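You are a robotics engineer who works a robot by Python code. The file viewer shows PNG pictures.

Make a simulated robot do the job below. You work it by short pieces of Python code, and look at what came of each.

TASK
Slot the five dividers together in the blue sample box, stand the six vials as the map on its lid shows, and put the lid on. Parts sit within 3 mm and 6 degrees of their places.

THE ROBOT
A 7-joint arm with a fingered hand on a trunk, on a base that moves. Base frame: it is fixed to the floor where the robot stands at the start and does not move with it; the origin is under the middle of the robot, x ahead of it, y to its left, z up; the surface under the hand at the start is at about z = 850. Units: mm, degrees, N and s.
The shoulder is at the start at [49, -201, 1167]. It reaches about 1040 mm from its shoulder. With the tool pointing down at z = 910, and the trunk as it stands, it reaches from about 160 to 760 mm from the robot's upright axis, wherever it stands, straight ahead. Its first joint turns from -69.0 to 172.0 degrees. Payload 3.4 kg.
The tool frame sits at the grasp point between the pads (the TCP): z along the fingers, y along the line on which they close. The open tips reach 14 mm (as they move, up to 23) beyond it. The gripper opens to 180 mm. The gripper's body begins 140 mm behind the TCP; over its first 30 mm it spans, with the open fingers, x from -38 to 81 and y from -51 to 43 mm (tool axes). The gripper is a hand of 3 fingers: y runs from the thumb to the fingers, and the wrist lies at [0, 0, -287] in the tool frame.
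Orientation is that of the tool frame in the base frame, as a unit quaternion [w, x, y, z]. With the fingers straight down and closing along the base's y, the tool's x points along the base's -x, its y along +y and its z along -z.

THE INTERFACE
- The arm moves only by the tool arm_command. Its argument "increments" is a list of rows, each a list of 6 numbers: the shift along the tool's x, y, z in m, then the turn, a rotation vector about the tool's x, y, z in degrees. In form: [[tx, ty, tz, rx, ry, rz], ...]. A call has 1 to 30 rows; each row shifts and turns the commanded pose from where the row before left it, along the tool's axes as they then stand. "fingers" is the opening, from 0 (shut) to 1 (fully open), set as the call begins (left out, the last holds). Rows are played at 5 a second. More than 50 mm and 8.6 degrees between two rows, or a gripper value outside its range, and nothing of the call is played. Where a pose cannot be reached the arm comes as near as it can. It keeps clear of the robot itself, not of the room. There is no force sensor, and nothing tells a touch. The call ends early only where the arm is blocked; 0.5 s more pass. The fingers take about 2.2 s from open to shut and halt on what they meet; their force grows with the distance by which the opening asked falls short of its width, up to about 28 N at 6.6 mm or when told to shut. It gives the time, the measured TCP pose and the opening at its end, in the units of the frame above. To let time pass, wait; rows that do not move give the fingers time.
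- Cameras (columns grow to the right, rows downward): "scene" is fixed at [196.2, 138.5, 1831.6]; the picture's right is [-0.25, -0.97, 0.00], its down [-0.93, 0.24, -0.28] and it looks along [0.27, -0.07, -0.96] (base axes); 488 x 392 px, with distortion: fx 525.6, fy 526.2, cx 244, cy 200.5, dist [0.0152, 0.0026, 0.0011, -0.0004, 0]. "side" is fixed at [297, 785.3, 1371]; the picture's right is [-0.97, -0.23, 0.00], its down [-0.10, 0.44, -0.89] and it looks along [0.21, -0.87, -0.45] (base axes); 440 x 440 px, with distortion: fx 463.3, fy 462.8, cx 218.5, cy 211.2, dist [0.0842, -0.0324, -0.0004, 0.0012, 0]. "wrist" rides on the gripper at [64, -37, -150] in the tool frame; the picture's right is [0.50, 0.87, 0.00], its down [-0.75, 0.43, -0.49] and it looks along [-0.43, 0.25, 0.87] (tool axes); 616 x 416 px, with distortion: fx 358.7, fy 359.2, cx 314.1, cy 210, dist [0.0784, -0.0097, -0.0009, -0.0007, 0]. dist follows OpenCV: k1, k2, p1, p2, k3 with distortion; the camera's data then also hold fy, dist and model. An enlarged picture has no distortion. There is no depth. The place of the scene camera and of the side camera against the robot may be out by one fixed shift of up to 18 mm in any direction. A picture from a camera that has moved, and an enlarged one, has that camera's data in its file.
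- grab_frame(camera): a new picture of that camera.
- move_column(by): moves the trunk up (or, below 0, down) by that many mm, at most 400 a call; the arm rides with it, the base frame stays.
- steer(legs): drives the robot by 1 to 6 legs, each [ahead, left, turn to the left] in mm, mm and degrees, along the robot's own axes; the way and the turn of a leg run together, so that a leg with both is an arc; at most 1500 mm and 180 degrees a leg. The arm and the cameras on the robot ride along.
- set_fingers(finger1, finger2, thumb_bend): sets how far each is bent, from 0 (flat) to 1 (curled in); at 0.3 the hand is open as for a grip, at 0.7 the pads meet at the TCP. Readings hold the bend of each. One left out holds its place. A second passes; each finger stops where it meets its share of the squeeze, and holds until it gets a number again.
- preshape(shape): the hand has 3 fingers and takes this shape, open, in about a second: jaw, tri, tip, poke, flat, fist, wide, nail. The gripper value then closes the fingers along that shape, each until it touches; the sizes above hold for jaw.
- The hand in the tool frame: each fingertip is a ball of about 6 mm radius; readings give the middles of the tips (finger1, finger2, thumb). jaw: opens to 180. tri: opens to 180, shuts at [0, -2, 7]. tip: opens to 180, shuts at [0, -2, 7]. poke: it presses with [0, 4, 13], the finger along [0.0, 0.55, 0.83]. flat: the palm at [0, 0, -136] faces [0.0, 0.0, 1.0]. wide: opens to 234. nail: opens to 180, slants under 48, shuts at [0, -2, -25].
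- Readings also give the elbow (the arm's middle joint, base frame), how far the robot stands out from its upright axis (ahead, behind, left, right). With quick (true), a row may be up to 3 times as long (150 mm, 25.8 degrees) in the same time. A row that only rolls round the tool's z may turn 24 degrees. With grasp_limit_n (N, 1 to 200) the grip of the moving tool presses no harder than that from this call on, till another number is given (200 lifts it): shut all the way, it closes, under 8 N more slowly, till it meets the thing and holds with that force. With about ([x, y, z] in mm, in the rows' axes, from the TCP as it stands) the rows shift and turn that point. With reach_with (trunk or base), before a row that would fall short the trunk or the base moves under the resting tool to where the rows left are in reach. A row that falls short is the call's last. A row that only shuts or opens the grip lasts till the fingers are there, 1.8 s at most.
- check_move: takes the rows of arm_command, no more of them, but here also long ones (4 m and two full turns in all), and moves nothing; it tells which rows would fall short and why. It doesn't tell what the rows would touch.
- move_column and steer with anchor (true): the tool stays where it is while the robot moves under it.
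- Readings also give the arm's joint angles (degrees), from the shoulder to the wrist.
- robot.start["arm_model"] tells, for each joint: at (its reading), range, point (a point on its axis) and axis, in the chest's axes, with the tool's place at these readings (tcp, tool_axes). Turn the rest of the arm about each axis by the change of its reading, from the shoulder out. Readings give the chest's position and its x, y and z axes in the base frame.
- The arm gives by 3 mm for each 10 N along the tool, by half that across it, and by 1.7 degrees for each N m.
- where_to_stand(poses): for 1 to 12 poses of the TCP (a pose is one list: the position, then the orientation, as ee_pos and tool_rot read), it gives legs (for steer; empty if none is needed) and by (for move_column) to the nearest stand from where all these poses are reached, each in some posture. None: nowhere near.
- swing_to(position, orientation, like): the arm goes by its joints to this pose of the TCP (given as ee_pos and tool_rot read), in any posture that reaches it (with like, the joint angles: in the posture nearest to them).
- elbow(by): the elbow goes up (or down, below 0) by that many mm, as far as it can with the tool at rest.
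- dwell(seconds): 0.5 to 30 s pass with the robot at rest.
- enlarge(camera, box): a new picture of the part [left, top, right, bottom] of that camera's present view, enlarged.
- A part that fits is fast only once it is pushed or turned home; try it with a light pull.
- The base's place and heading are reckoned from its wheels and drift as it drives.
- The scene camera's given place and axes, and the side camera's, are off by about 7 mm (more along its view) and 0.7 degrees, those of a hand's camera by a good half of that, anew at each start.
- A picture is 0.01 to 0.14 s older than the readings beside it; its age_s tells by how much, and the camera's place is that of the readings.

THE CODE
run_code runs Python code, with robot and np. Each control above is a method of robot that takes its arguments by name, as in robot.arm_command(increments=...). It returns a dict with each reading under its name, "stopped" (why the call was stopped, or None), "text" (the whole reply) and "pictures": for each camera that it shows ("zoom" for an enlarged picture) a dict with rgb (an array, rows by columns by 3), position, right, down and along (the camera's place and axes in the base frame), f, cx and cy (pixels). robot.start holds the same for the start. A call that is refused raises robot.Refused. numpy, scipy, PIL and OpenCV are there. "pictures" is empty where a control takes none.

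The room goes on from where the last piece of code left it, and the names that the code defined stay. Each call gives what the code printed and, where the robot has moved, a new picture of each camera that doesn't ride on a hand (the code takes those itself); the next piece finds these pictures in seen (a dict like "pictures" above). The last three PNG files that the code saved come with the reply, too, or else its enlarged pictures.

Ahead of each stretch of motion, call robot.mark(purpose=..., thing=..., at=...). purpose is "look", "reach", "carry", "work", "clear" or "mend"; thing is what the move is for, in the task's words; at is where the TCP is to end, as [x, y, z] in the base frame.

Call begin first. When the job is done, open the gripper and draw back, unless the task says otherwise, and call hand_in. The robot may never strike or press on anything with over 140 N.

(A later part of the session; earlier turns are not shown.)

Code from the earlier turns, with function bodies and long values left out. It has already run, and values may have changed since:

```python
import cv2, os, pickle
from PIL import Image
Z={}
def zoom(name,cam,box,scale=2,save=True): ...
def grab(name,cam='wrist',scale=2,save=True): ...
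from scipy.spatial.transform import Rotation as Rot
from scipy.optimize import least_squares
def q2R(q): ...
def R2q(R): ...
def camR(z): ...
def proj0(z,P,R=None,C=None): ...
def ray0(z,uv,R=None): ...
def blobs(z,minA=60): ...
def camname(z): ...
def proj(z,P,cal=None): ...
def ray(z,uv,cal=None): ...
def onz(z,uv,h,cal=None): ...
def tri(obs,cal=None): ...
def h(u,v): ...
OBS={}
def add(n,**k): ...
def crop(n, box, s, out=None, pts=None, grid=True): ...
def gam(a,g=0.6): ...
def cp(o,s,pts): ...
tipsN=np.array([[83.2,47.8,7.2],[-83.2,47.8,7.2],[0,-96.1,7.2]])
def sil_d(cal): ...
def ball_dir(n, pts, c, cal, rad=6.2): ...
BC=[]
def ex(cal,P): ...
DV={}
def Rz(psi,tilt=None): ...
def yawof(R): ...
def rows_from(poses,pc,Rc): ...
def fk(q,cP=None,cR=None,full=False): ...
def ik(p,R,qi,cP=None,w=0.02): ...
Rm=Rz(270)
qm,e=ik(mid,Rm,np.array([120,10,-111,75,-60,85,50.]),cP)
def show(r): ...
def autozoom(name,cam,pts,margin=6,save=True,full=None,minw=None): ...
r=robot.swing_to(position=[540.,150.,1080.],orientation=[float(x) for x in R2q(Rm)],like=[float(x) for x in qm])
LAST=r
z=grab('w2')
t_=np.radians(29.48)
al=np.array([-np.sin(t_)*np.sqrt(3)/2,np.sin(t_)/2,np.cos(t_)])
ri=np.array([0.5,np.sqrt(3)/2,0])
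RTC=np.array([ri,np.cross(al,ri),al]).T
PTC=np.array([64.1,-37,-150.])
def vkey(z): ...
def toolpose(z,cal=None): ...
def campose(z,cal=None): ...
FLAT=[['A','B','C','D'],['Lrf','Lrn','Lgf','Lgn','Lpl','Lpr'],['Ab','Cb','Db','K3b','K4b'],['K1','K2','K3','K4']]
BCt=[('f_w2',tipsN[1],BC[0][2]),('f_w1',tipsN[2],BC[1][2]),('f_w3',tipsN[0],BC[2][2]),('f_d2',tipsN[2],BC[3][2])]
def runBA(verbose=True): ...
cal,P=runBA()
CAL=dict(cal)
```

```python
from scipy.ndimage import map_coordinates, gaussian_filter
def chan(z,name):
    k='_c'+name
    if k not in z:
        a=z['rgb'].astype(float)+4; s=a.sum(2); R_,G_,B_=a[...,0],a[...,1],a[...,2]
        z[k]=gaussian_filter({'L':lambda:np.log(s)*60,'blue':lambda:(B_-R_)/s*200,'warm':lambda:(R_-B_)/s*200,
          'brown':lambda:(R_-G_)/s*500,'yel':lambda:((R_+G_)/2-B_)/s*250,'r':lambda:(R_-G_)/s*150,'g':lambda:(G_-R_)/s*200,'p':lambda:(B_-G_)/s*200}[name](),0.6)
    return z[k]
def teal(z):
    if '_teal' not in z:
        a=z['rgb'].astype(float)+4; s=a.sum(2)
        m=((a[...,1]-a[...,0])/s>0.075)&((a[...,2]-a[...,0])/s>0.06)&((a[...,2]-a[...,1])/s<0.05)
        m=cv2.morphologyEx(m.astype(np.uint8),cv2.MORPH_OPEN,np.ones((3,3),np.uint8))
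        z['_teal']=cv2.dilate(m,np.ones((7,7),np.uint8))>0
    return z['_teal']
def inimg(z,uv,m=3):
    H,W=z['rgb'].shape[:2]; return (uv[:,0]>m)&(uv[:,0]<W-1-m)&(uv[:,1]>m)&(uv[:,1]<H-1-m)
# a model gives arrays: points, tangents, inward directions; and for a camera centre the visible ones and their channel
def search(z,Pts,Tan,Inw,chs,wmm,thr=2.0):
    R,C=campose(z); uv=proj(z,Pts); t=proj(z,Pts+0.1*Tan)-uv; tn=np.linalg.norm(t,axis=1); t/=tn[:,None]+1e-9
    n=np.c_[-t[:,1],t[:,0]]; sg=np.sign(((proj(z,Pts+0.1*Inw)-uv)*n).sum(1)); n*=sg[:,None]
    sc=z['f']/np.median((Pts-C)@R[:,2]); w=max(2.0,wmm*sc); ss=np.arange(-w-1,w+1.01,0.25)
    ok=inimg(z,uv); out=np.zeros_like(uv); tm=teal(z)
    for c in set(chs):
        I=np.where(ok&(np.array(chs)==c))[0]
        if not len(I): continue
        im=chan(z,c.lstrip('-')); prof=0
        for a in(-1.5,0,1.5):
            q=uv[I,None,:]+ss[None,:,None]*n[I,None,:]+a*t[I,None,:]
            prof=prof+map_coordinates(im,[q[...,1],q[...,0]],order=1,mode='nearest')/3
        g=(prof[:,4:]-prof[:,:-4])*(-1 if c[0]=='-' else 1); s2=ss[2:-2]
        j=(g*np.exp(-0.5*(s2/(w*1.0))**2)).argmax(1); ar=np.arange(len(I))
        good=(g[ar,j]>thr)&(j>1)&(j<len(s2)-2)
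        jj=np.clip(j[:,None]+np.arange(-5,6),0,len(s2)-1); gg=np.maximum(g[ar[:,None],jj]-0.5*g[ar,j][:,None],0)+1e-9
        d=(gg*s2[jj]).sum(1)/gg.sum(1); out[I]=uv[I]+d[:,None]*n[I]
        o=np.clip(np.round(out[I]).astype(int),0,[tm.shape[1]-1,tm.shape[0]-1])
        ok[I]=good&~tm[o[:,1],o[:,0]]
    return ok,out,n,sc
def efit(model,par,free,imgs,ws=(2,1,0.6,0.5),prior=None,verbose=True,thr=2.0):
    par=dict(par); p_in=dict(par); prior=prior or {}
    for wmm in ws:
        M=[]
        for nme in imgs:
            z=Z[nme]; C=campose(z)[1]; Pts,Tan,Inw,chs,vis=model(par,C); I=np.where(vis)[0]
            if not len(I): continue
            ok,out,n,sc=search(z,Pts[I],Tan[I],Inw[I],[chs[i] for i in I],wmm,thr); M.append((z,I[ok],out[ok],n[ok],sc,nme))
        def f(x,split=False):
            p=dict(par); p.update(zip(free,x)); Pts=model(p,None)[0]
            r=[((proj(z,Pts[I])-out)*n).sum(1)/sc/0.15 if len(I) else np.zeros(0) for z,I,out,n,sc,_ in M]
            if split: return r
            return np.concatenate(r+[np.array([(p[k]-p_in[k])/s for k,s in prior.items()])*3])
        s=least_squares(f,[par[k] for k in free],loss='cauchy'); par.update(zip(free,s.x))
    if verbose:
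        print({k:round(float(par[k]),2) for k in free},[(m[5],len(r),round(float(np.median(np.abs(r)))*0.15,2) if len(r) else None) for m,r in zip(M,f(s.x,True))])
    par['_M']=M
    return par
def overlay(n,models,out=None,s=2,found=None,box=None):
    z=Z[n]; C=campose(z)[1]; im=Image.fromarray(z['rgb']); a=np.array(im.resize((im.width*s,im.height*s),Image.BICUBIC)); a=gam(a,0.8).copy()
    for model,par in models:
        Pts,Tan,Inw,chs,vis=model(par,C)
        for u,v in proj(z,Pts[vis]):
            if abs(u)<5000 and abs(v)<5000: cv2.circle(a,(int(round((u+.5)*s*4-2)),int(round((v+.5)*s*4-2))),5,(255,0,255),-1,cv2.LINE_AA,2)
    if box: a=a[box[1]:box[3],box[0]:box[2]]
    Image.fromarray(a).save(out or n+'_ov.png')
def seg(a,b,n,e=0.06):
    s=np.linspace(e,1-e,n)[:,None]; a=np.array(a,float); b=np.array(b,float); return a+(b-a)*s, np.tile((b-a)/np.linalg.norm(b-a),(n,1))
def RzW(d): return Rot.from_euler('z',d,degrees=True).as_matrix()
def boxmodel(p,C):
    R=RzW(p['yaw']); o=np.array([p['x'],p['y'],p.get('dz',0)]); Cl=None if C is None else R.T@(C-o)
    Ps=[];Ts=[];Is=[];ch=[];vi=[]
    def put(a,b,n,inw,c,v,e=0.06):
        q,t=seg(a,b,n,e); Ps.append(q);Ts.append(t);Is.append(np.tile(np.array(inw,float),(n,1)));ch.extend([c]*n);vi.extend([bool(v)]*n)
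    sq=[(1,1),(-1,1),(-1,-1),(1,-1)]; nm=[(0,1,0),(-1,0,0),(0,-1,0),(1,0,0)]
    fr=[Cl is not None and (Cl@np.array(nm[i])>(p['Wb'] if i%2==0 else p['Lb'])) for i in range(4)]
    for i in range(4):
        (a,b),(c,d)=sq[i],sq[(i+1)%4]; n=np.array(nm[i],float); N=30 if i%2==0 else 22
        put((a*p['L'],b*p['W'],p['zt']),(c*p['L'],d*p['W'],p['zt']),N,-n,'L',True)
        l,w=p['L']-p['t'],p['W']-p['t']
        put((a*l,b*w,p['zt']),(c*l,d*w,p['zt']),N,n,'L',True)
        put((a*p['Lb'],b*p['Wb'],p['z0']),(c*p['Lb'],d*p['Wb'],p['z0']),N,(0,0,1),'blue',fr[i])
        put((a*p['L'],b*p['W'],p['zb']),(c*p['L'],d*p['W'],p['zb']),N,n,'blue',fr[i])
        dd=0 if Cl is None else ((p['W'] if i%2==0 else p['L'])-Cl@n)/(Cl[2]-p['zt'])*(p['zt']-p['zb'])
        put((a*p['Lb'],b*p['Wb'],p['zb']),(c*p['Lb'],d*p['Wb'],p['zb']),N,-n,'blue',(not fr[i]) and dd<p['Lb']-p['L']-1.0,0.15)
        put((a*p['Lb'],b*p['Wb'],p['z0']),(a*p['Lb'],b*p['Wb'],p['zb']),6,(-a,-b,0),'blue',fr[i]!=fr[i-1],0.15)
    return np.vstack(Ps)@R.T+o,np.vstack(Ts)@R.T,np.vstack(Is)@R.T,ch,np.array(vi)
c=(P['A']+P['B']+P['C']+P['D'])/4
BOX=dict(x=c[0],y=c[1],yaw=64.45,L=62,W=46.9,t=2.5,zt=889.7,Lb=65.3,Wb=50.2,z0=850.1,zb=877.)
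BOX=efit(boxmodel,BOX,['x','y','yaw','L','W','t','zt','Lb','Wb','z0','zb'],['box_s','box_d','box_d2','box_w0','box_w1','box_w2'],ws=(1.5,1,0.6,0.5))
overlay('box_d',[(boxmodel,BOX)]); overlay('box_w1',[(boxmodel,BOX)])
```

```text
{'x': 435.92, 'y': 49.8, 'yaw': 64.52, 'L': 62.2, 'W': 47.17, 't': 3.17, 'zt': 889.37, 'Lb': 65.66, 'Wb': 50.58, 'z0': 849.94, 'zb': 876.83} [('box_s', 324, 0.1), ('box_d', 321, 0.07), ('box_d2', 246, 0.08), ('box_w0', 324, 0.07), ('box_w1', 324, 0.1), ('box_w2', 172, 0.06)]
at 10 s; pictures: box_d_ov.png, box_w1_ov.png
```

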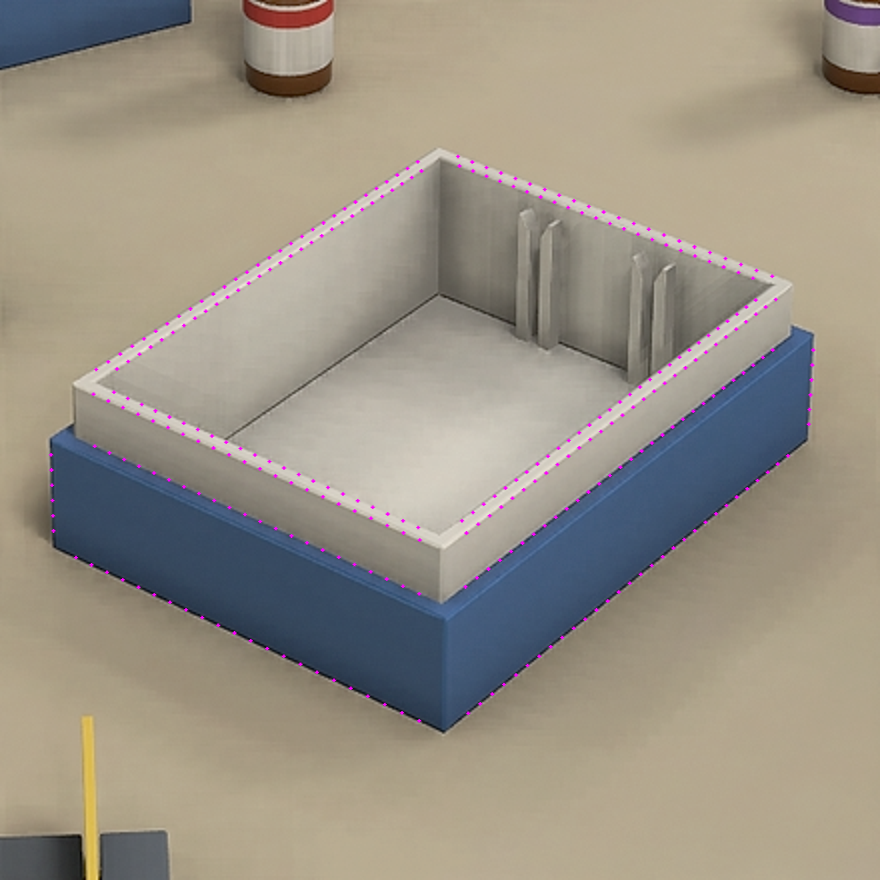

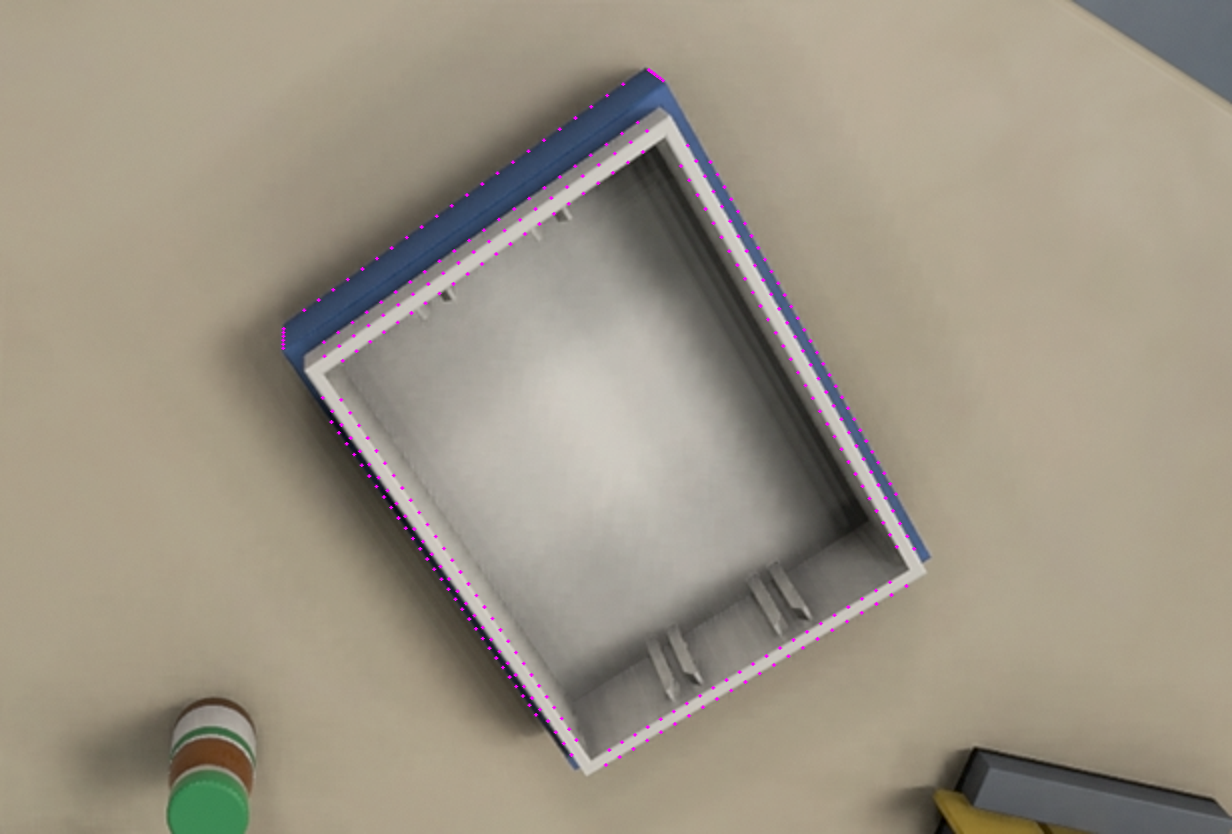

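```python
def onplane(z,uv,o,n):
    C,d=ray(z,uv); return C+d*((o-C)@n)/(d@n)
def toB(p,B=None):
    B=B or BOX; return RzW(B['yaw']).T@(np.array(p)-[B['x'],B['y'],0])
def frB(p,B=None):
    B=B or BOX; return RzW(B['yaw'])@np.array(p,float)+[B['x'],B['y'],0]
ex_=RzW(BOX['yaw'])[:,0]
print('floor corner',toB(onplane(Z['box_d2'],h(263,331),frB([-59.05,0,0]),ex_)).round(1))
for nm,uv,xx in [('r1 wall tip',(378,222),-59),('r2 wall tip',(419,236),-59),('r3',(521,277),-59),('r4',(563,293),-59),('r1 front foot',(361,386),-55),('r1 ff',(372,391),-55),('r2 ff',(390,398),-55),('r2ff',(402,403),-55)]:
    print(nm,toB(onplane(Z['box_d2'],h(*uv),frB([xx,0,0]),ex_)).round(1))
for uv in [(445,364),(470,411),(539,541),(563,585)]: print(toB(onz(Z['box_w2'],h(*uv),885)).round(1))
def divR(p): return RzW(p['yaw'])@Rot.from_euler('xy',[p['lean'],p['pitch']],degrees=True).as_matrix()
def divmodel(p,C):
    # origin: middle of the top edge; x along, z up
    R=divR(p); o=np.array([p['x'],p['y'],p['z']]); Cl=None if C is None else R.T@(C-o)
    L,H,T=p['L'],p['H'],p['T']; br=p['kind']=='B'
    if br: top=[(-L+4,-35),(-24,-6),(6,24),(35,L-4)]; bot=[(-L+7,-30),(-30,30),(30,L-7)]
    else: top=[(-L+4,0),(0,L-4)]; bot=[(-L+7,-21),(-9,9),(21,L-7)]
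    E=[((a,0),(b,0),(0,1),max(4,int((b-a)/2.5))) for a,b in [(round(a),round(b)) for a,b in top]]+[((a,-H),(b,-H),(0,-1),8) for a,b in bot]
    E=[(e[0],e[1],e[2],8 if br else 14) for e in E]
    E+=[((s*L,-3),(s*L,-H+6),(s,0),14) for s in(-1,1)]
    Ps=[];Ts=[];Is=[];vi=[]
    for a,b,n,N in E:
        for s in(-1,1):
            q,t=seg((a[0],s*T,a[1]),(b[0],s*T,b[1]),N,0.03); n3=np.array([n[0],0,n[1]],float); m3=np.array([0,s,0.])
            Ps.append(q);Ts.append(t);Is.append(np.tile(-n3-m3,(N,1)))
            vi.append(np.zeros(N,bool) if Cl is None else (((Cl-q)@n3>0)!=((Cl-q)@m3>0)))
    Pw=np.vstack(Ps)@R.T+o; vis=np.concatenate(vi)
    if C is not None:
        for oc in p.get('occ',[]): vis&=~oc(Pw,C)
    return Pw,np.vstack(Ts)@R.T,np.vstack(Is)@R.T,['brown' if br else 'yel']*len(Pw),vis
def occbox(o,R,lo,hi):
    lo=np.array(lo,float); hi=np.array(hi,float)
    def f(Pw,C):
        a=(Pw-o)@R; d=(C-Pw)@R+1e-9; t1=(lo-a)/d; t2=(hi-a)/d
        tn=np.minimum(t1,t2).max(1); tf=np.maximum(t1,t2).min(1); return (tf>np.maximum(tn,0))&(tn<1)
    return f
kc=(P['K1']+P['K2']+P['K3']+P['K4'])/4; RK=RzW(286.6)
occ_rack=occbox(kc,RK,[-36.5,-79,-13],[36.5,79,0.7])
D={}
for k in DV:
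    c,yw=DV[k]; D[k]=dict(kind=k[0],x=c[0]+0.3,y=c[1]+1.5,z=884.7,yaw=286.6,lean=0,pitch=0,L=58.5 if k[0]=='B' else 43.5,H=32,T=1.2,occ=[occ_rack])
IM=['rack_s','rack_s2','rack_d','rack_w0','rack_w1','rack_w2']
for k in D:
    D[k]=efit(divmodel,D[k],['x','y','z','yaw','lean','L','H','T'],IM,ws=(2.5,1.5,1,0.6,0.5),prior={'H':3,'T':0.5,'lean':3})
for n in ['rack_w0','rack_w2','rack_s']: overlay(n,[(divmodel,D[k]) for k in D])
```

```text
floor corner [-59.  -43.8 853.9]
r1 wall tip [-59.  -19.3 885.3]
r2 wall tip [-59.  -10.6 885.7]
r3 [-59.   10.7 885.4]
r4 [-59.   19.3 885.4]
r1 front foot [-55.  -19.3 853.8]
r1 ff [-55.  -16.9 853.7]
r2 ff [-55.  -13.  853.8]
r2ff [-55.  -10.4 853.8]
[ 55.1 -18.6 885. ]
[ 55.1 -10.8 885. ]
[ 55.1  11.6 885. ]
[ 55.   19.5 885. ]
{'x': 585.66, 'y': 263.63, 'z': 884.58, 'yaw': 286.5, 'lean': -0.44, 'L': 58.58, 'H': 31.24, 'T': 1.18} [('rack_s', 70, 0.11), ('rack_s2', 61, 0.1), ('rack_d', 67, 0.08), ('rack_w0', 67, 0.06), ('rack_w1', 68, 0.12), ('rack_w2', 68, 0.09)]
{'x': 554.9, 'y': 254.43, 'z': 885.26, 'yaw': 286.5, 'lean': -0.2, 'L': 58.67, 'H': 32.3, 'T': 1.19} [('rack_s', 70, 0.07), ('rack_s2', 63, 0.08), ('rack_d', 67, 0.07), ('rack_w0', 67, 0.09), ('rack_w1', 68, 0.09), ('rack_w2', 68, 0.09)]
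{'x': 524.18, 'y': 245.07, 'z': 885.4, 'yaw': 286.54, 'lean': 0.16, 'L': 43.79, 'H': 32.0, 'T': 1.26} [('rack_s', 56, 0.04), ('rack_s2', 56, 0.04), ('rack_d', 56, 0.15), ('rack_w0', 56, 0.06), ('rack_w1', 56, 0.06), ('rack_w2', 56, 0.66)]
{'x': 493.23, 'y': 235.92, 'z': 885.78, 'yaw': 286.48, 'lean': 0.93, 'L': 43.77, 'H': 32.0, 'T': 1.27} [('rack_s', 56, 0.05), ('rack_s2', 56, 0.05), ('rack_d', 56, 0.17), ('rack_w0', 56, 0.07), ('rack_w1', 56, 0.09), ('rack_w2', 53, 0.14)]
{'x': 462.49, 'y': 226.74, 'z': 886.08, 'yaw': 286.48, 'lean': 0.46, 'L': 43.82, 'H': 32.0, 'T': 1.16} [('rack_s', 56, 0.08), ('rack_s2', 56, 0.05), ('rack_d', 54, 0.53), ('rack_w0', 56, 0.07), ('rack_w1', 56, 0.11), ('rack_w2', 56, 0.13)]
at 10 s; pictures: rack_w0_ov.png, rack_w2_ov.png, rack_s_ov.png
```

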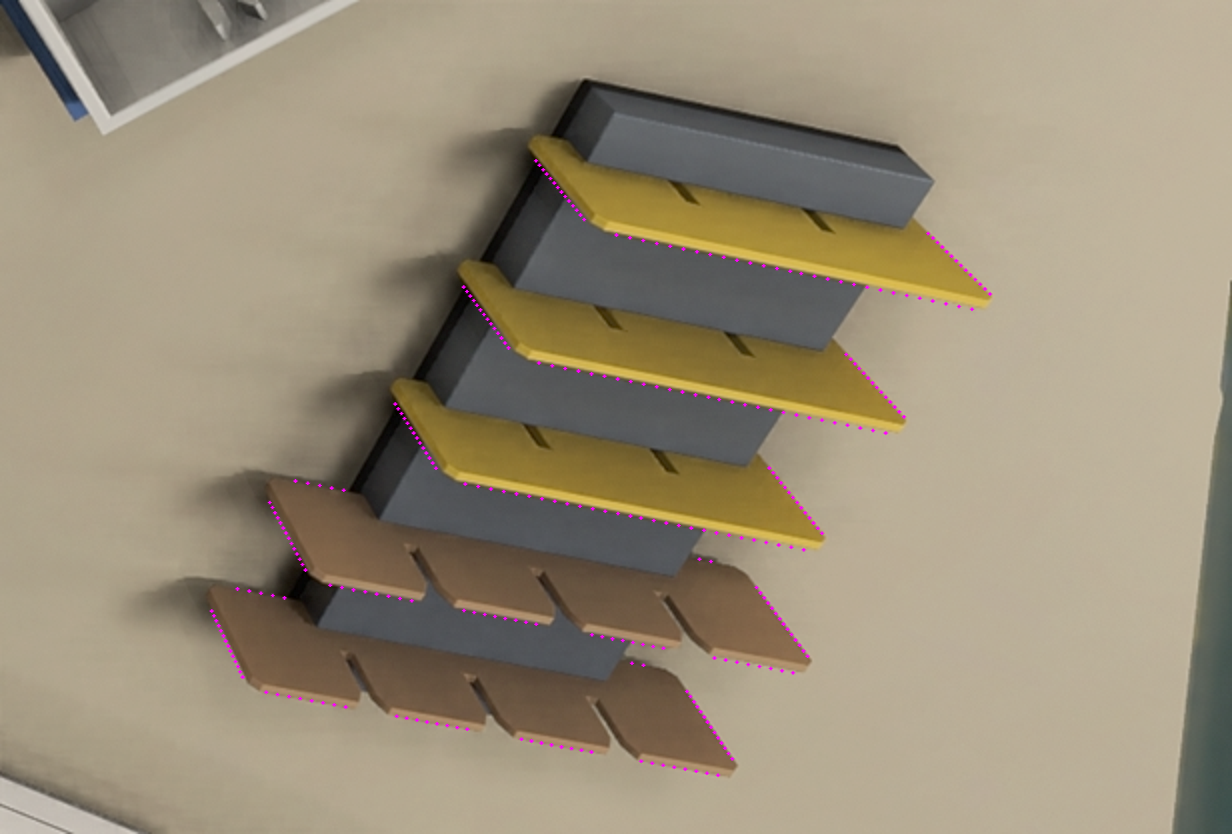

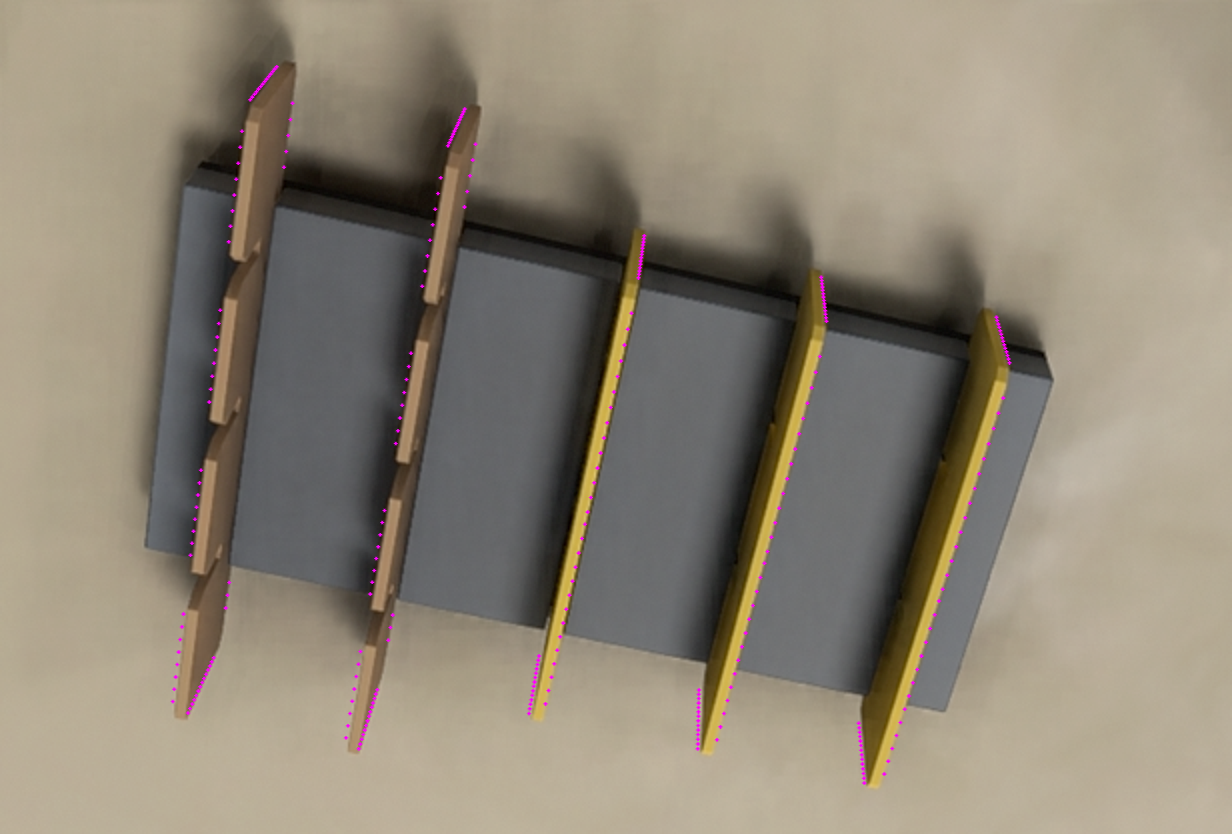

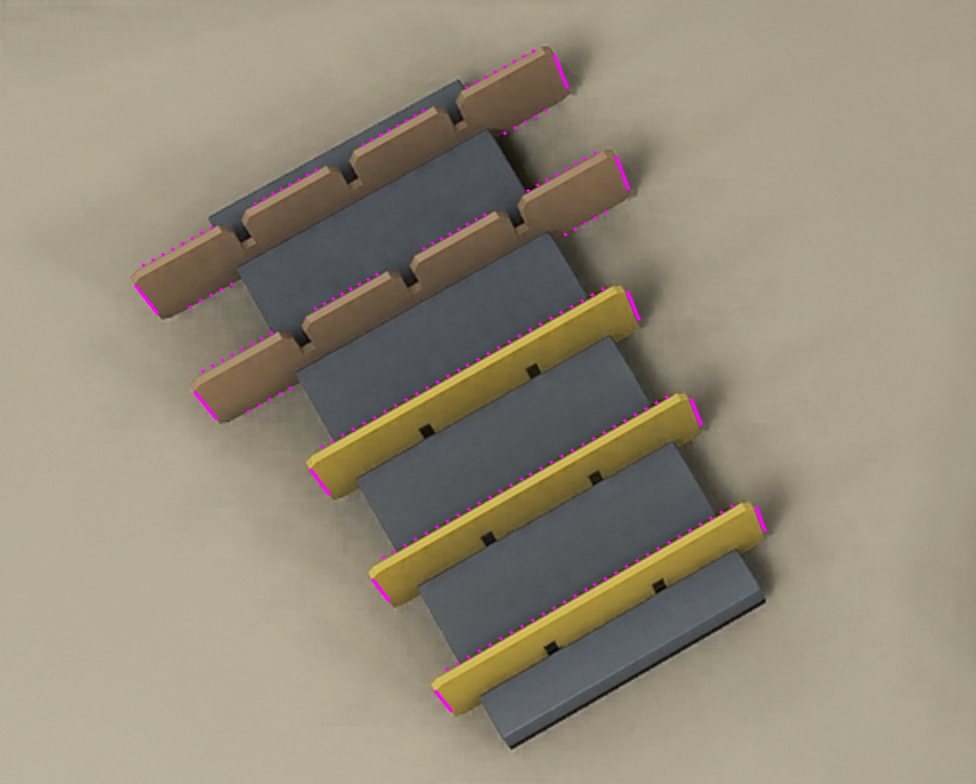

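```python
from scipy.spatial.transform import Slerp
CMD=[np.array([540.,150,1080]),Rz(270)]
def bez(cps,s):
    p=[np.array(c,float)[None,:]*np.ones((len(s),1)) for c in cps]
    while len(p)>1: p=[a+(b-a)*s[:,None] for a,b in zip(p[:-1],p[1:])]
    return p[0]
def rounded(wps,rad):
    # polyline with rounded corners, densely sampled
    w=[np.array(x,float) for x in wps]; out=[w[0]]; rad=list(rad) if hasattr(rad,'__len__') else [(rad,rad)]*(len(w)-2)
    for i in range(1,len(w)-1):
        a,b=w[i-1]-w[i],w[i+1]-w[i]; la,lb=np.linalg.norm(a),np.linalg.norm(b)
        ra=min(rad[i-1][0],la*(1 if i==1 else 0.5)); rb=min(rad[i-1][1],lb*(1 if i==len(w)-2 else 0.5))
        out+=list(bez([w[i]+a/la*ra,w[i],w[i]+b/lb*rb],np.linspace(0,1,25)))
    out.append(w[-1]); return np.array(out)
def plan(wps,R1,rad=40,vmax=36,acc=9,rs=(0,1),v0=None,v1=None,wmax=7.0,start=None):
    p0_,R0_=start or CMD
    c=rounded([p0_]+list(wps),rad); d=np.r_[0,np.cumsum(np.linalg.norm(np.diff(c,axis=0),axis=1))]; Ltot=d[-1]
    rv=Rot.from_matrix(R0_.T@R1).as_rotvec(); ang=np.degrees(np.linalg.norm(rv))
    a,b=rs
    if a>1 or b>1 or b<=0: a=a/Ltot; b=(Ltot+b)/Ltot if b<=0 else b/Ltot
    for N in range(1,31):
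        t=(np.arange(N)+1)/(N+1.); nr=max(1.,min((N+1)/2,vmax/acc))/(N+1)
        v=np.minimum(1,np.minimum(t/nr,(1-t)/nr)); s=np.cumsum(v)/v.sum()
        u=np.clip((s-a)/(b-a),0,1); u=0.5*u+0.5*u*u*(3-2*u)
        st=np.diff(np.r_[0,s])*Ltot
        if st.max()<=vmax and st[0]<=acc and np.diff(np.r_[0,u]).max()*ang<=wmax: break
    pos=np.c_[[np.interp(s*Ltot,d,c[:,i]) for i in range(3)]].T
    return [(p,R0_@Rot.from_rotvec(rv*x).as_matrix()) for p,x in zip(pos,u)]
def run(poses,quiet=False,**k):
    global CMD,LAST
    rows=rows_from(poses,*CMD)
    r=robot.arm_command(increments=rows,**k); LAST=r; CMD=[poses[-1][0].copy(),poses[-1][1].copy()]
    if not quiet:
        print(len(rows),'rows; cmd',CMD[0].round(2),round(yawof(CMD[1]),2),{a:r.get(a) for a in ['stopped','time','ee_pos','tool_rot','grip_width','bend','fingertips','joint angles']})
        if 'short' in r['text'] or 'block' in r['text']: print(r['text'])
    return r
def where(name,save=False):
    z=grab(name,save=save); p,R=toolpose(z)
    print(name,'tool',p.round(2),'minus cmd',(p-CMD[0]).round(2),'rot err (base xyz)',np.degrees(Rot.from_matrix(R@CMD[1].T).as_rotvec()).round(2)); return p,R
Rg=Rz(286.5); d=D['B1']
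gB1=np.array([d['x'],d['y'],884.0])+Rg@np.array([-15,2.4,0])
ps=plan([[gB1[0],gB1[1],990],[gB1[0],gB1[1],918]],Rg,rad=[(120,50)],vmax=28,acc=6,rs=(0,0.75))
print(robot.check_move(increments=rows_from(ps,*CMD))['text'])
run(ps,fingers=20/180); where('w3',True)
```

```text
every row is in reach
fingertips at the last pose, as now bent (base frame): [[557.0, 184.0, 911.0], [509.0, 343.0, 911.0], [671.0, 305.0, 911.0]]
12 rows; cmd [579.1  277.33 918.  ] 286.5 {'stopped': None, 'time': 12.9, 'ee_pos': [578.1, 276.2, 919.0], 'tool_rot': [-0.001, 0.801, -0.599, -0.002], 'grip_width': 19.7, 'bend': [0.66, 0.66, 0.65], 'fingertips': [[14.0, 6.8, 7.0], [-12.7, 6.8, 7.3], [-0.1, -15.4, 7.2]], 'joint angles': [111.1, -1.4, -110.2, 61.9, -66.3, 79.8, 42.1]}
w3 tool [578.9  279.76 917.56] minus cmd [-0.2   2.43 -0.44] rot err (base xyz) [ 0.21  0.18 -0.17]
at 13 s; pictures: scene, side, w3.png
```

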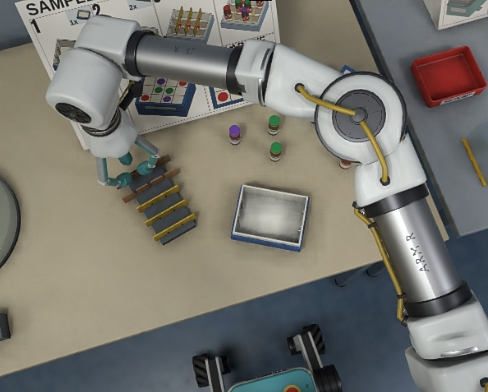

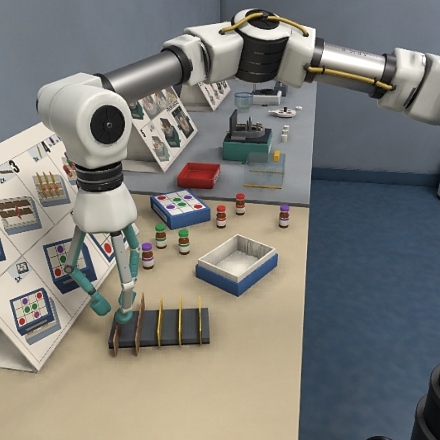

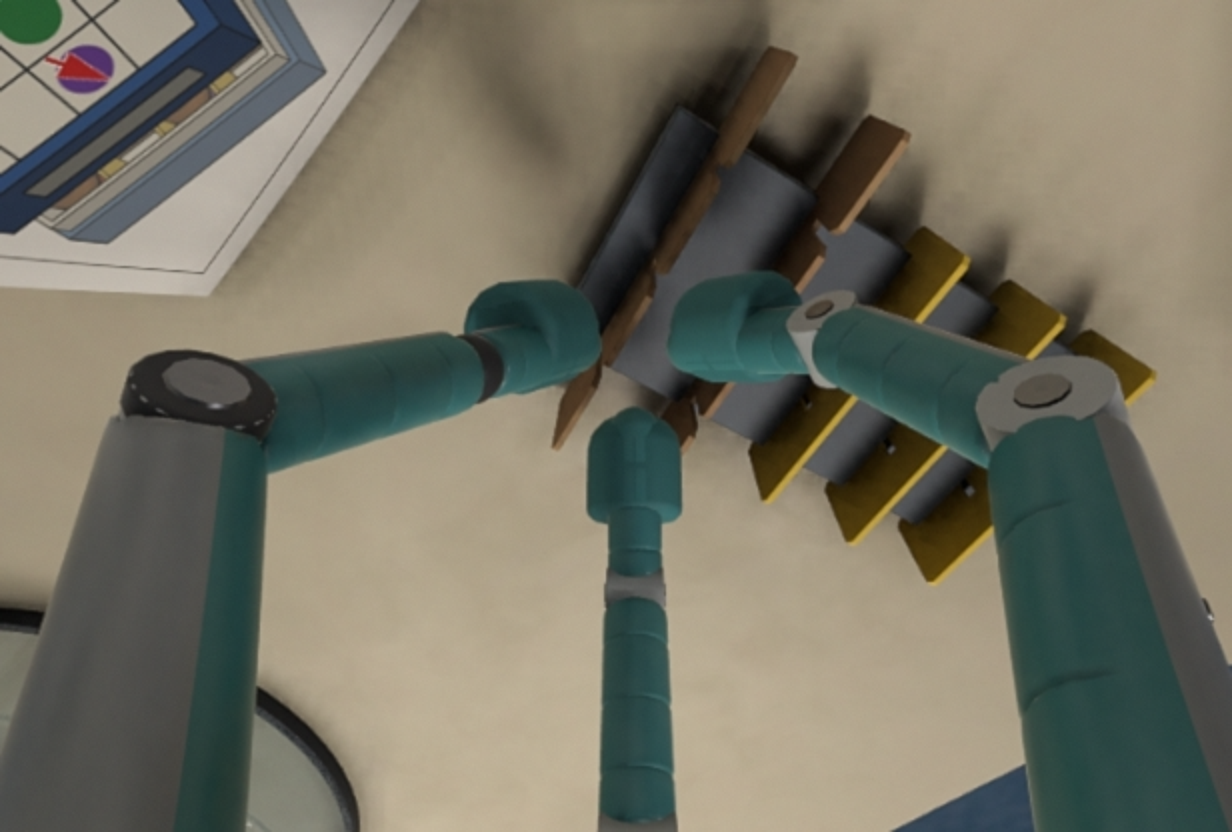

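```python
zoom('h3_d','side',[60,240,180,365])
zoom('h3_s','scene',[90,135,180,215])
zoom('h3_w','wrist',[260,10,480,240])
zoom('h3_w2','wrist',[360,90,600,300],save=False)
print(toolpose(Z['h3_w'])[0],toolpose(Z['w3'])[0])
```

```text
[578.89552624 279.75539964 917.55693634] [578.89552624 279.75539964 917.55693634]
at 13 s; pictures: h3_d.png, h3_s.png, h3_w.png
```

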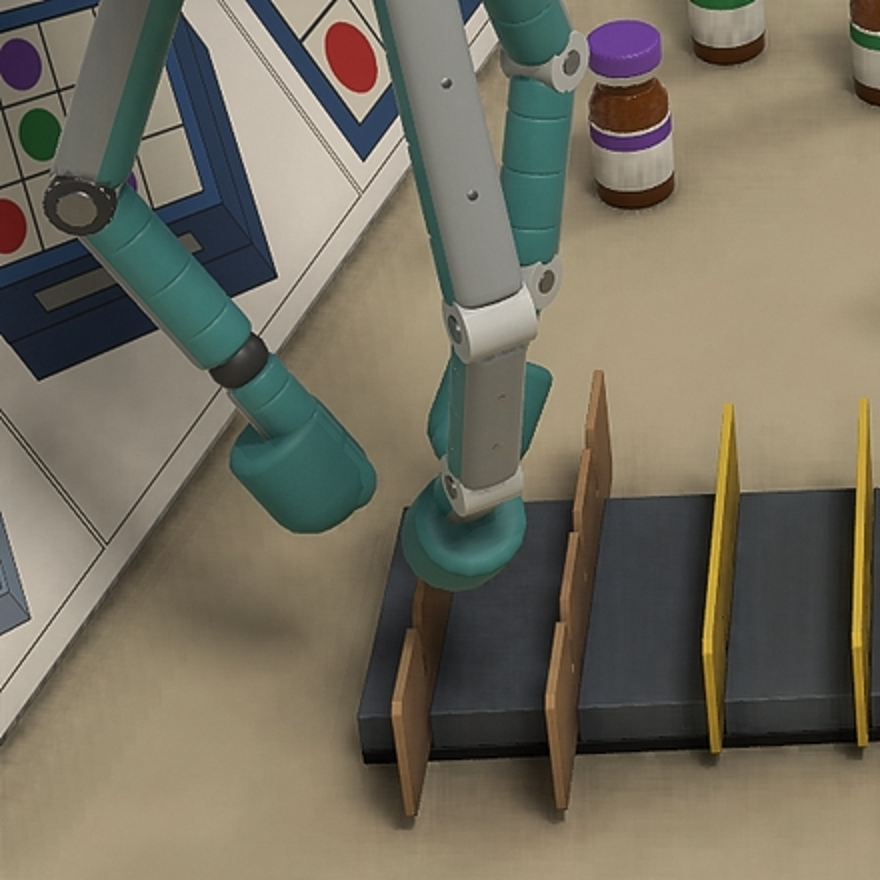

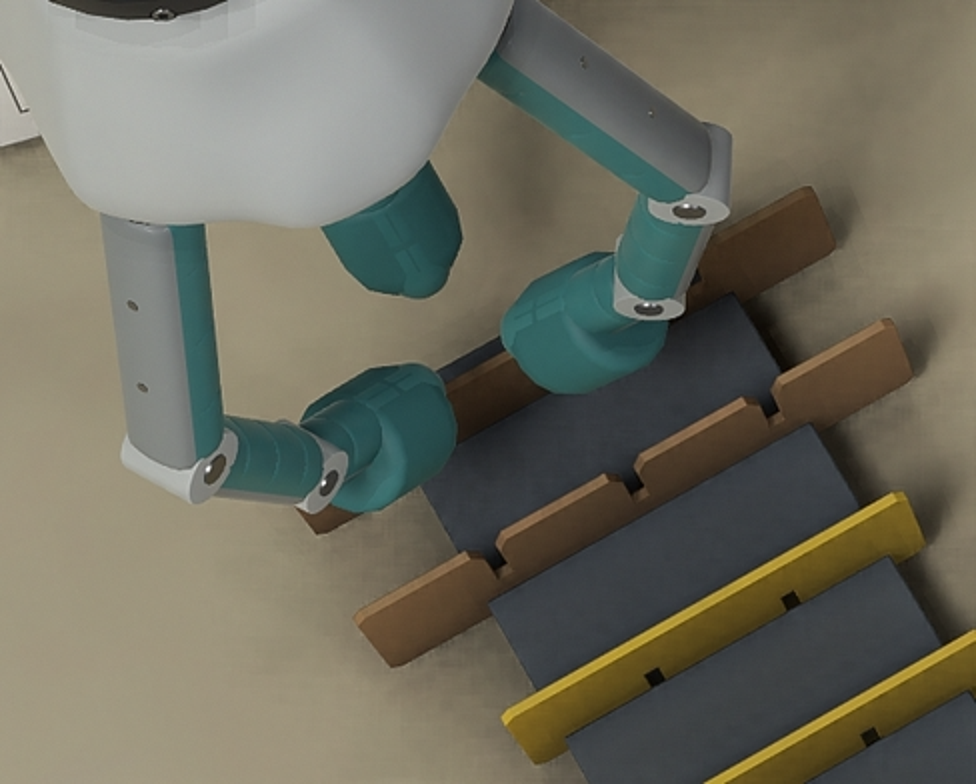

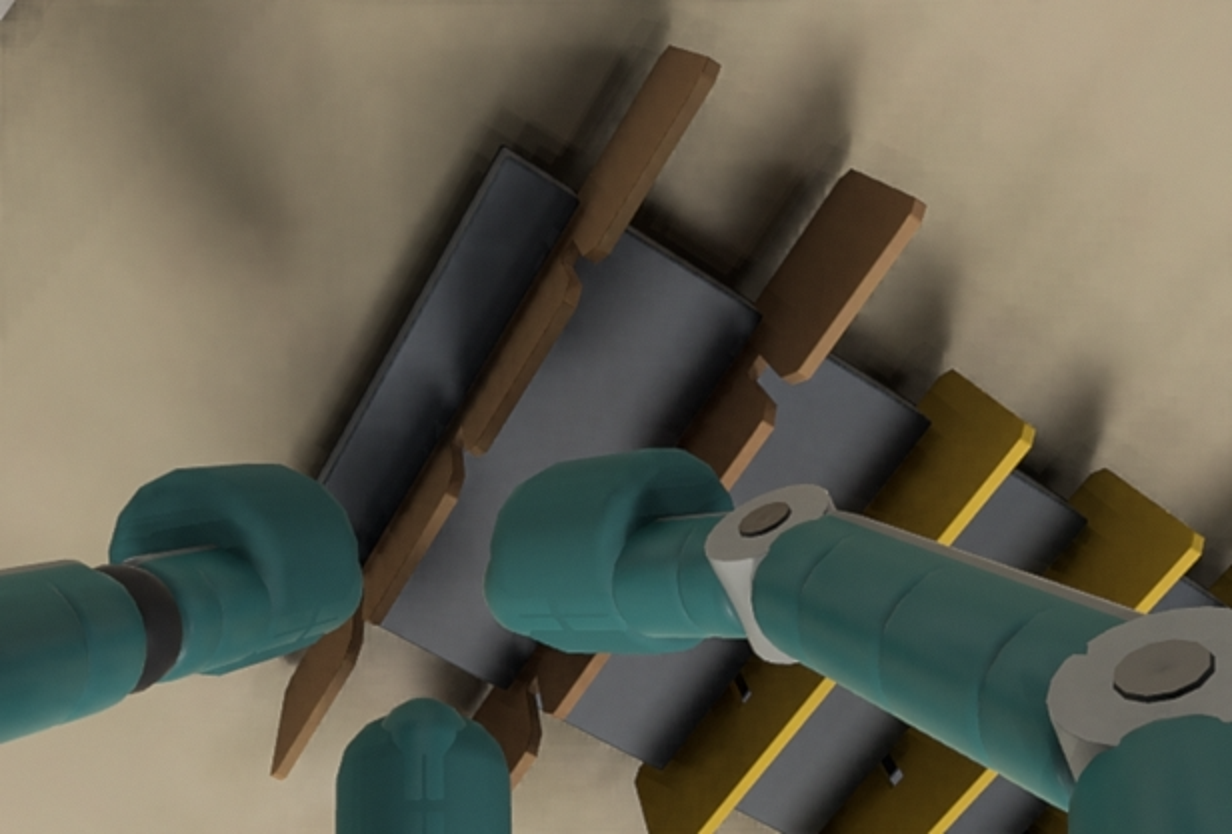

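```python
_search0=search
def search(z,Pts,Tan,Inw,chs,wmm,thr=2.0):
    ok,out,n,sc=_search0(z,Pts,Tan,Inw,chs,wmm,thr)
    I=np.where(ok&(np.array(chs)!='L')&(np.array(chs)!='-L'))[0]
    if len(I):   # refine colour edges on the brightness step, which is sharper
        if '_Y' not in z: z['_Y']=gaussian_filter(z['rgb'].astype(float)@[0.3,0.59,0.11],0.5)
        ss=np.arange(-3,3.01,0.25); t=np.c_[n[:,1],-n[:,0]]; prof=0
        for a in(-1.5,0,1.5):
            q=out[I,None,:]+ss[None,:,None]*n[I,None,:]+a*t[I,None,:]; prof=prof+map_coordinates(z['_Y'],[q[...,1],q[...,0]],order=1,mode='nearest')/3
        g=np.abs(prof[:,4:]-prof[:,:-4]); s2=ss[2:-2]; j=(g*np.exp(-0.5*(s2/1.6)**2)).argmax(1); ar=np.arange(len(I))
        good=(g[ar,j]>7)&(j>1)&(j<len(s2)-2)
        jj=np.clip(j[:,None]+np.arange(-3,4),0,len(s2)-1); gg=np.maximum(g[ar[:,None],jj]-0.6*g[ar,j][:,None],0)+1e-9
        out[I]+=(np.where(good,(gg*s2[jj]).sum(1)/gg.sum(1),0))[:,None]*n[I]
    return ok,out,n,sc
def mfit(items,views=(),ws=(2,1,0.6,0.5),vsig=(1,1,1,.12,.12,.12),verbose=True,thr=2.0,cams=()):
    # items: (model, par, free, imgs, prior); views: picture names whose hand pose is solved too
    pars=[dict(it[1]) for it in items]; pin=[dict(p) for p in pars]; vk=[]
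    for v in views:
        k=vkey(Z[v])
        if k not in vk: vk.append(k); CAL.setdefault(k,np.zeros(6))
    vk+=list(cams); c_in={k:CAL[k].copy() for k in cams}
    def setx(x):
        i=0
        for it,p in zip(items,pars): p.update(zip(it[2],x[i:i+len(it[2])])); i+=len(it[2])
        for k in vk: CAL[k]=x[i:i+6].copy(); i+=6
    for wmm in ws:
        M=[]
        for j,(it,p) in enumerate(zip(items,pars)):
            for nme in it[3]:
                z=Z[nme]; C=campose(z)[1]; Pts,Tan,Inw,chs,vis=it[0](p,C); I=np.where(vis)[0]
                if not len(I): continue
                ok,out,n,sc=search(z,Pts[I],Tan[I],Inw[I],[chs[i] for i in I],wmm,thr)
                if ok.sum(): M.append((j,z,I[ok],out[ok],n[ok],sc,nme))
        def f(x,split=False):
            setx(x); Pp=[it[0](p,None)[0] if (len(it[2]) or '_P' not in p) else p['_P'] for it,p in zip(items,pars)]
            for p,q in zip(pars,Pp): p['_P']=q
            r=[((proj(z,Pp[j][I])-out)*n).sum(1)/sc/0.15 for j,z,I,out,n,sc,_ in M]
            if split: return r
            pr=[(p[k]-q[k])/s for it,p,q in zip(items,pars,pin) for k,s in (it[4] or {}).items()]
            for k in vk: pr+=list((CAL[k]-c_in[k])/np.array([2,2,2,.1,.1,.1])) if k in c_in else list(CAL[k]/np.array(vsig))
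            return np.concatenate(r+[np.array(pr*16)/2.0])
        for p in pars: p.pop('_P',None)
        x0=np.r_[[p[k] for it,p in zip(items,pars) for k in it[2]],np.concatenate([CAL[k] for k in vk]) if vk else []]
        s=least_squares(f,x0,loss='cauchy',max_nfev=40); setx(s.x)
    if verbose:
        r=f(s.x,True)
        for j,(it,p) in enumerate(zip(items,pars)):
            print({k:round(float(p[k]),2) for k in it[2]},[(m[6],len(e),round(float(np.median(np.abs(e)))*0.15,2)) for m,e in zip(M,r) if m[0]==j])
        for k in vk: print('view',CAL[k].round(2))
    for p in pars: p.pop('_P',None); p.pop('_M',None)
    return pars
def rackmodel(p,C):
    R=RzW(p['yaw']); o=np.array([p['x'],p['y'],0]); Cl=None if C is None else R.T@(C-o)
    Ps=[];Ts=[];Is=[];vi=[]
    sq=[(1,1),(-1,1),(-1,-1),(1,-1)]; nm=[(0,1,0),(-1,0,0),(0,-1,0),(1,0,0)]
    for i in range(4):
        (a,b),(c,d)=sq[i],sq[(i+1)%4]; n=np.array(nm[i],float); N=20 if i%2==0 else 40
        fr=Cl is not None and (Cl@n>(p['W'] if i%2==0 else p['L']))
        for zz,v,inw in[(p['zt'],not fr,-n),(p['z0'],fr,np.array([0,0,1.]))]:
            q,t=seg((a*p['L'],b*p['W'],zz),(c*p['L'],d*p['W'],zz),N,0.03); Ps.append(q);Ts.append(t);Is.append(np.tile(inw,(N,1)));vi+=[v]*N
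    Pw=np.vstack(Ps)@R.T+o; vis=np.array(vi)
    if C is not None:
        for oc in p.get('occ',[]): vis&=~oc(Pw,C)
    return Pw,np.vstack(Ts)@R.T,np.vstack(Is)@R.T,['-L']*len(Pw),vis
def occdiv(d,m=0.8): return occbox(np.array([d['x'],d['y'],d['z']]),divR(d),[-d['L']-m,-d['T']-m,-d['H']],[d['L']+m,d['T']+m,m])
RACK=dict(x=kc[0],y=kc[1],yaw=286.55,L=35.8,W=78,zt=863.2,z0=850.,occ=[occdiv(D[k]) for k in D])
RACK,=mfit([(rackmodel,RACK,['x','y','yaw','L','W','zt'],IM,None)],ws=(1,0.6,0.5))
for k in D:
    D[k].update(T=1.0,H=32,z=885.0)
    D[k],=mfit([(divmodel,D[k],['x','y','z','yaw','lean','L','H','T'],IM,{'H':1,'T':0.2,'lean':1})],ws=(1,0.6,0.5))
W3=['h3_w','h3_w2']
mfit([(rackmodel,RACK,[],W3,None)]+[(divmodel,D[k],[],W3,None) for k in D],views=['h3_w'],ws=(2,1,0.6,0.5))
p,R=toolpose(Z['h3_w']); print(p,p-CMD[0],np.degrees(Rot.from_matrix(R@CMD[1].T).as_rotvec()))
overlay('h3_w',[(rackmodel,RACK)]+[(divmodel,D[k]) for k in D])
```

```text
{'x': 523.82, 'y': 245.15, 'yaw': 286.55, 'L': 36.06, 'W': 78.11, 'zt': 863.21} [('rack_s', 68, 0.09), ('rack_s2', 66, 0.14), ('rack_d', 105, 0.07), ('rack_w0', 55, 0.07), ('rack_w1', 58, 0.03), ('rack_w2', 98, 0.06)]
{'x': 585.26, 'y': 263.49, 'z': 885.54, 'yaw': 286.55, 'lean': -0.06, 'L': 58.62, 'H': 32.25, 'T': 0.95} [('rack_s', 70, 0.07), ('rack_s2', 61, 0.09), ('rack_d', 67, 0.04), ('rack_w0', 67, 0.03), ('rack_w1', 68, 0.06), ('rack_w2', 67, 0.02)]
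{'x': 554.55, 'y': 254.44, 'z': 885.2, 'yaw': 286.55, 'lean': -0.1, 'L': 58.57, 'H': 32.04, 'T': 0.98} [('rack_s', 70, 0.05), ('rack_s2', 63, 0.06), ('rack_d', 67, 0.05), ('rack_w0', 67, 0.08), ('rack_w1', 66, 0.06), ('rack_w2', 68, 0.03)]
{'x': 523.76, 'y': 245.24, 'z': 885.19, 'yaw': 286.58, 'lean': 0.21, 'L': 43.51, 'H': 32.0, 'T': 1.05} [('rack_s', 56, 0.03), ('rack_s2', 56, 0.02), ('rack_d', 56, 0.08), ('rack_w0', 56, 0.1), ('rack_w1', 56, 0.04), ('rack_w2', 56, 0.05)]
{'x': 492.98, 'y': 236.11, 'z': 885.27, 'yaw': 286.58, 'lean': 0.42, 'L': 43.52, 'H': 32.0, 'T': 1.03} [('rack_s', 56, 0.02), ('rack_s2', 56, 0.02), ('rack_d', 54, 0.13), ('rack_w0', 56, 0.1), ('rack_w1', 56, 0.03), ('rack_w2', 56, 0.06)]
{'x': 462.23, 'y': 226.95, 'z': 885.51, 'yaw': 286.57, 'lean': 0.34, 'L': 43.56, 'H': 32.0, 'T': 0.96} [('rack_s', 56, 0.03), ('rack_s2', 56, 0.04), ('rack_d', 56, 0.07), ('rack_w0', 56, 0.1), ('rack_w1', 56, 0.04), ('rack_w2', 56, 0.04)]
{} [('h3_w', 31, 0.33), ('h3_w2', 15, 0.05)]
{} [('h3_w', 65, 0.07), ('h3_w2', 14, 0.01)]
{} [('h3_w', 38, 0.05), ('h3_w2', 16, 0.11)]
{} [('h3_w', 38, 0.02), ('h3_w2', 47, 0.04)]
{} [('h3_w', 22, 0.02), ('h3_w2', 46, 0.03)]
{} [('h3_w2', 40, 0.04)]
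view [ 0.32 -2.58 -0.5   0.08  0.19  0.07]
[579.2152404  277.17841885 917.05573418] [ 0.1147231  -0.1501374  -0.94426582] [ 0.28760165  0.37009533 -0.1041048 ]
at 13 s; pictures: h3_w_ov.png
```

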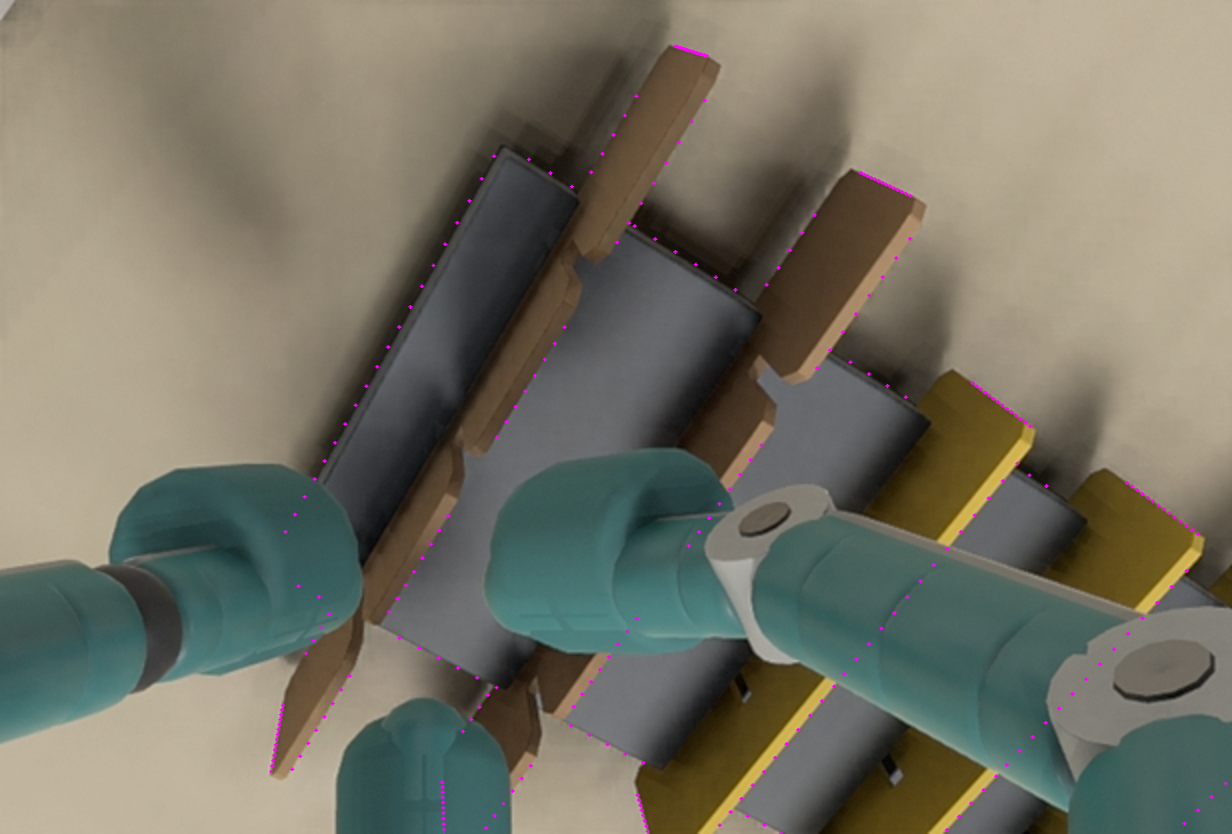

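```python
for k in D: D[k].update(T=1.0,H=32.,L=58.5 if k[0]=='B' else 43.5)
d=D['B1']; g=np.array([d['x'],d['y'],887.0])+Rg@np.array([-15,2.5,0])
run(plan([g],Rg,vmax=12,acc=5))
run([(CMD[0],CMD[1])],fingers=0,grasp_limit_n=12)
where('w4')
zoom('g4_d','side',[70,265,170,365]); zoom('g4_w','wrist',[240,0,480,260])
```

```text
5 rows; cmd [578.6  277.16 887.  ] 286.5 {'stopped': None, 'time': 14.5, 'ee_pos': [577.7, 275.9, 887.5], 'tool_rot': [-0.001, 0.801, -0.599, -0.002], 'grip_width': 19.8, 'bend': [0.66, 0.66, 0.65], 'fingertips': [[14.0, 6.8, 7.0], [-14.1, 7.9, 7.2], [0.1, -17.0, 6.3]], 'joint angles': [108.6, -2.0, -112.5, 62.0, -67.0, 76.7, 42.3]}
1 rows; cmd [578.6  277.16 887.  ] 286.5 {'stopped': None, 'time': 15.9, 'ee_pos': [577.5, 275.9, 888.0], 'tool_rot': [-0.001, 0.801, -0.599, -0.002], 'grip_width': 2.8, 'bend': [0.7, 0.7, 0.69], 'fingertips': [[4.1, 2.9, 6.5], [-4.1, 3.3, 7.1], [0.1, -6.0, 5.7]], 'joint angles': [108.6, -1.9, -112.5, 62.1, -67.0, 76.7, 42.3]}
w4 tool [577.07 278.39 887.55] minus cmd [-1.53  1.23  0.55] rot err (base xyz) [ 0.3   0.19 -0.27]
at 16 s; pictures: scene, side, g4_d.png, g4_w.png
```

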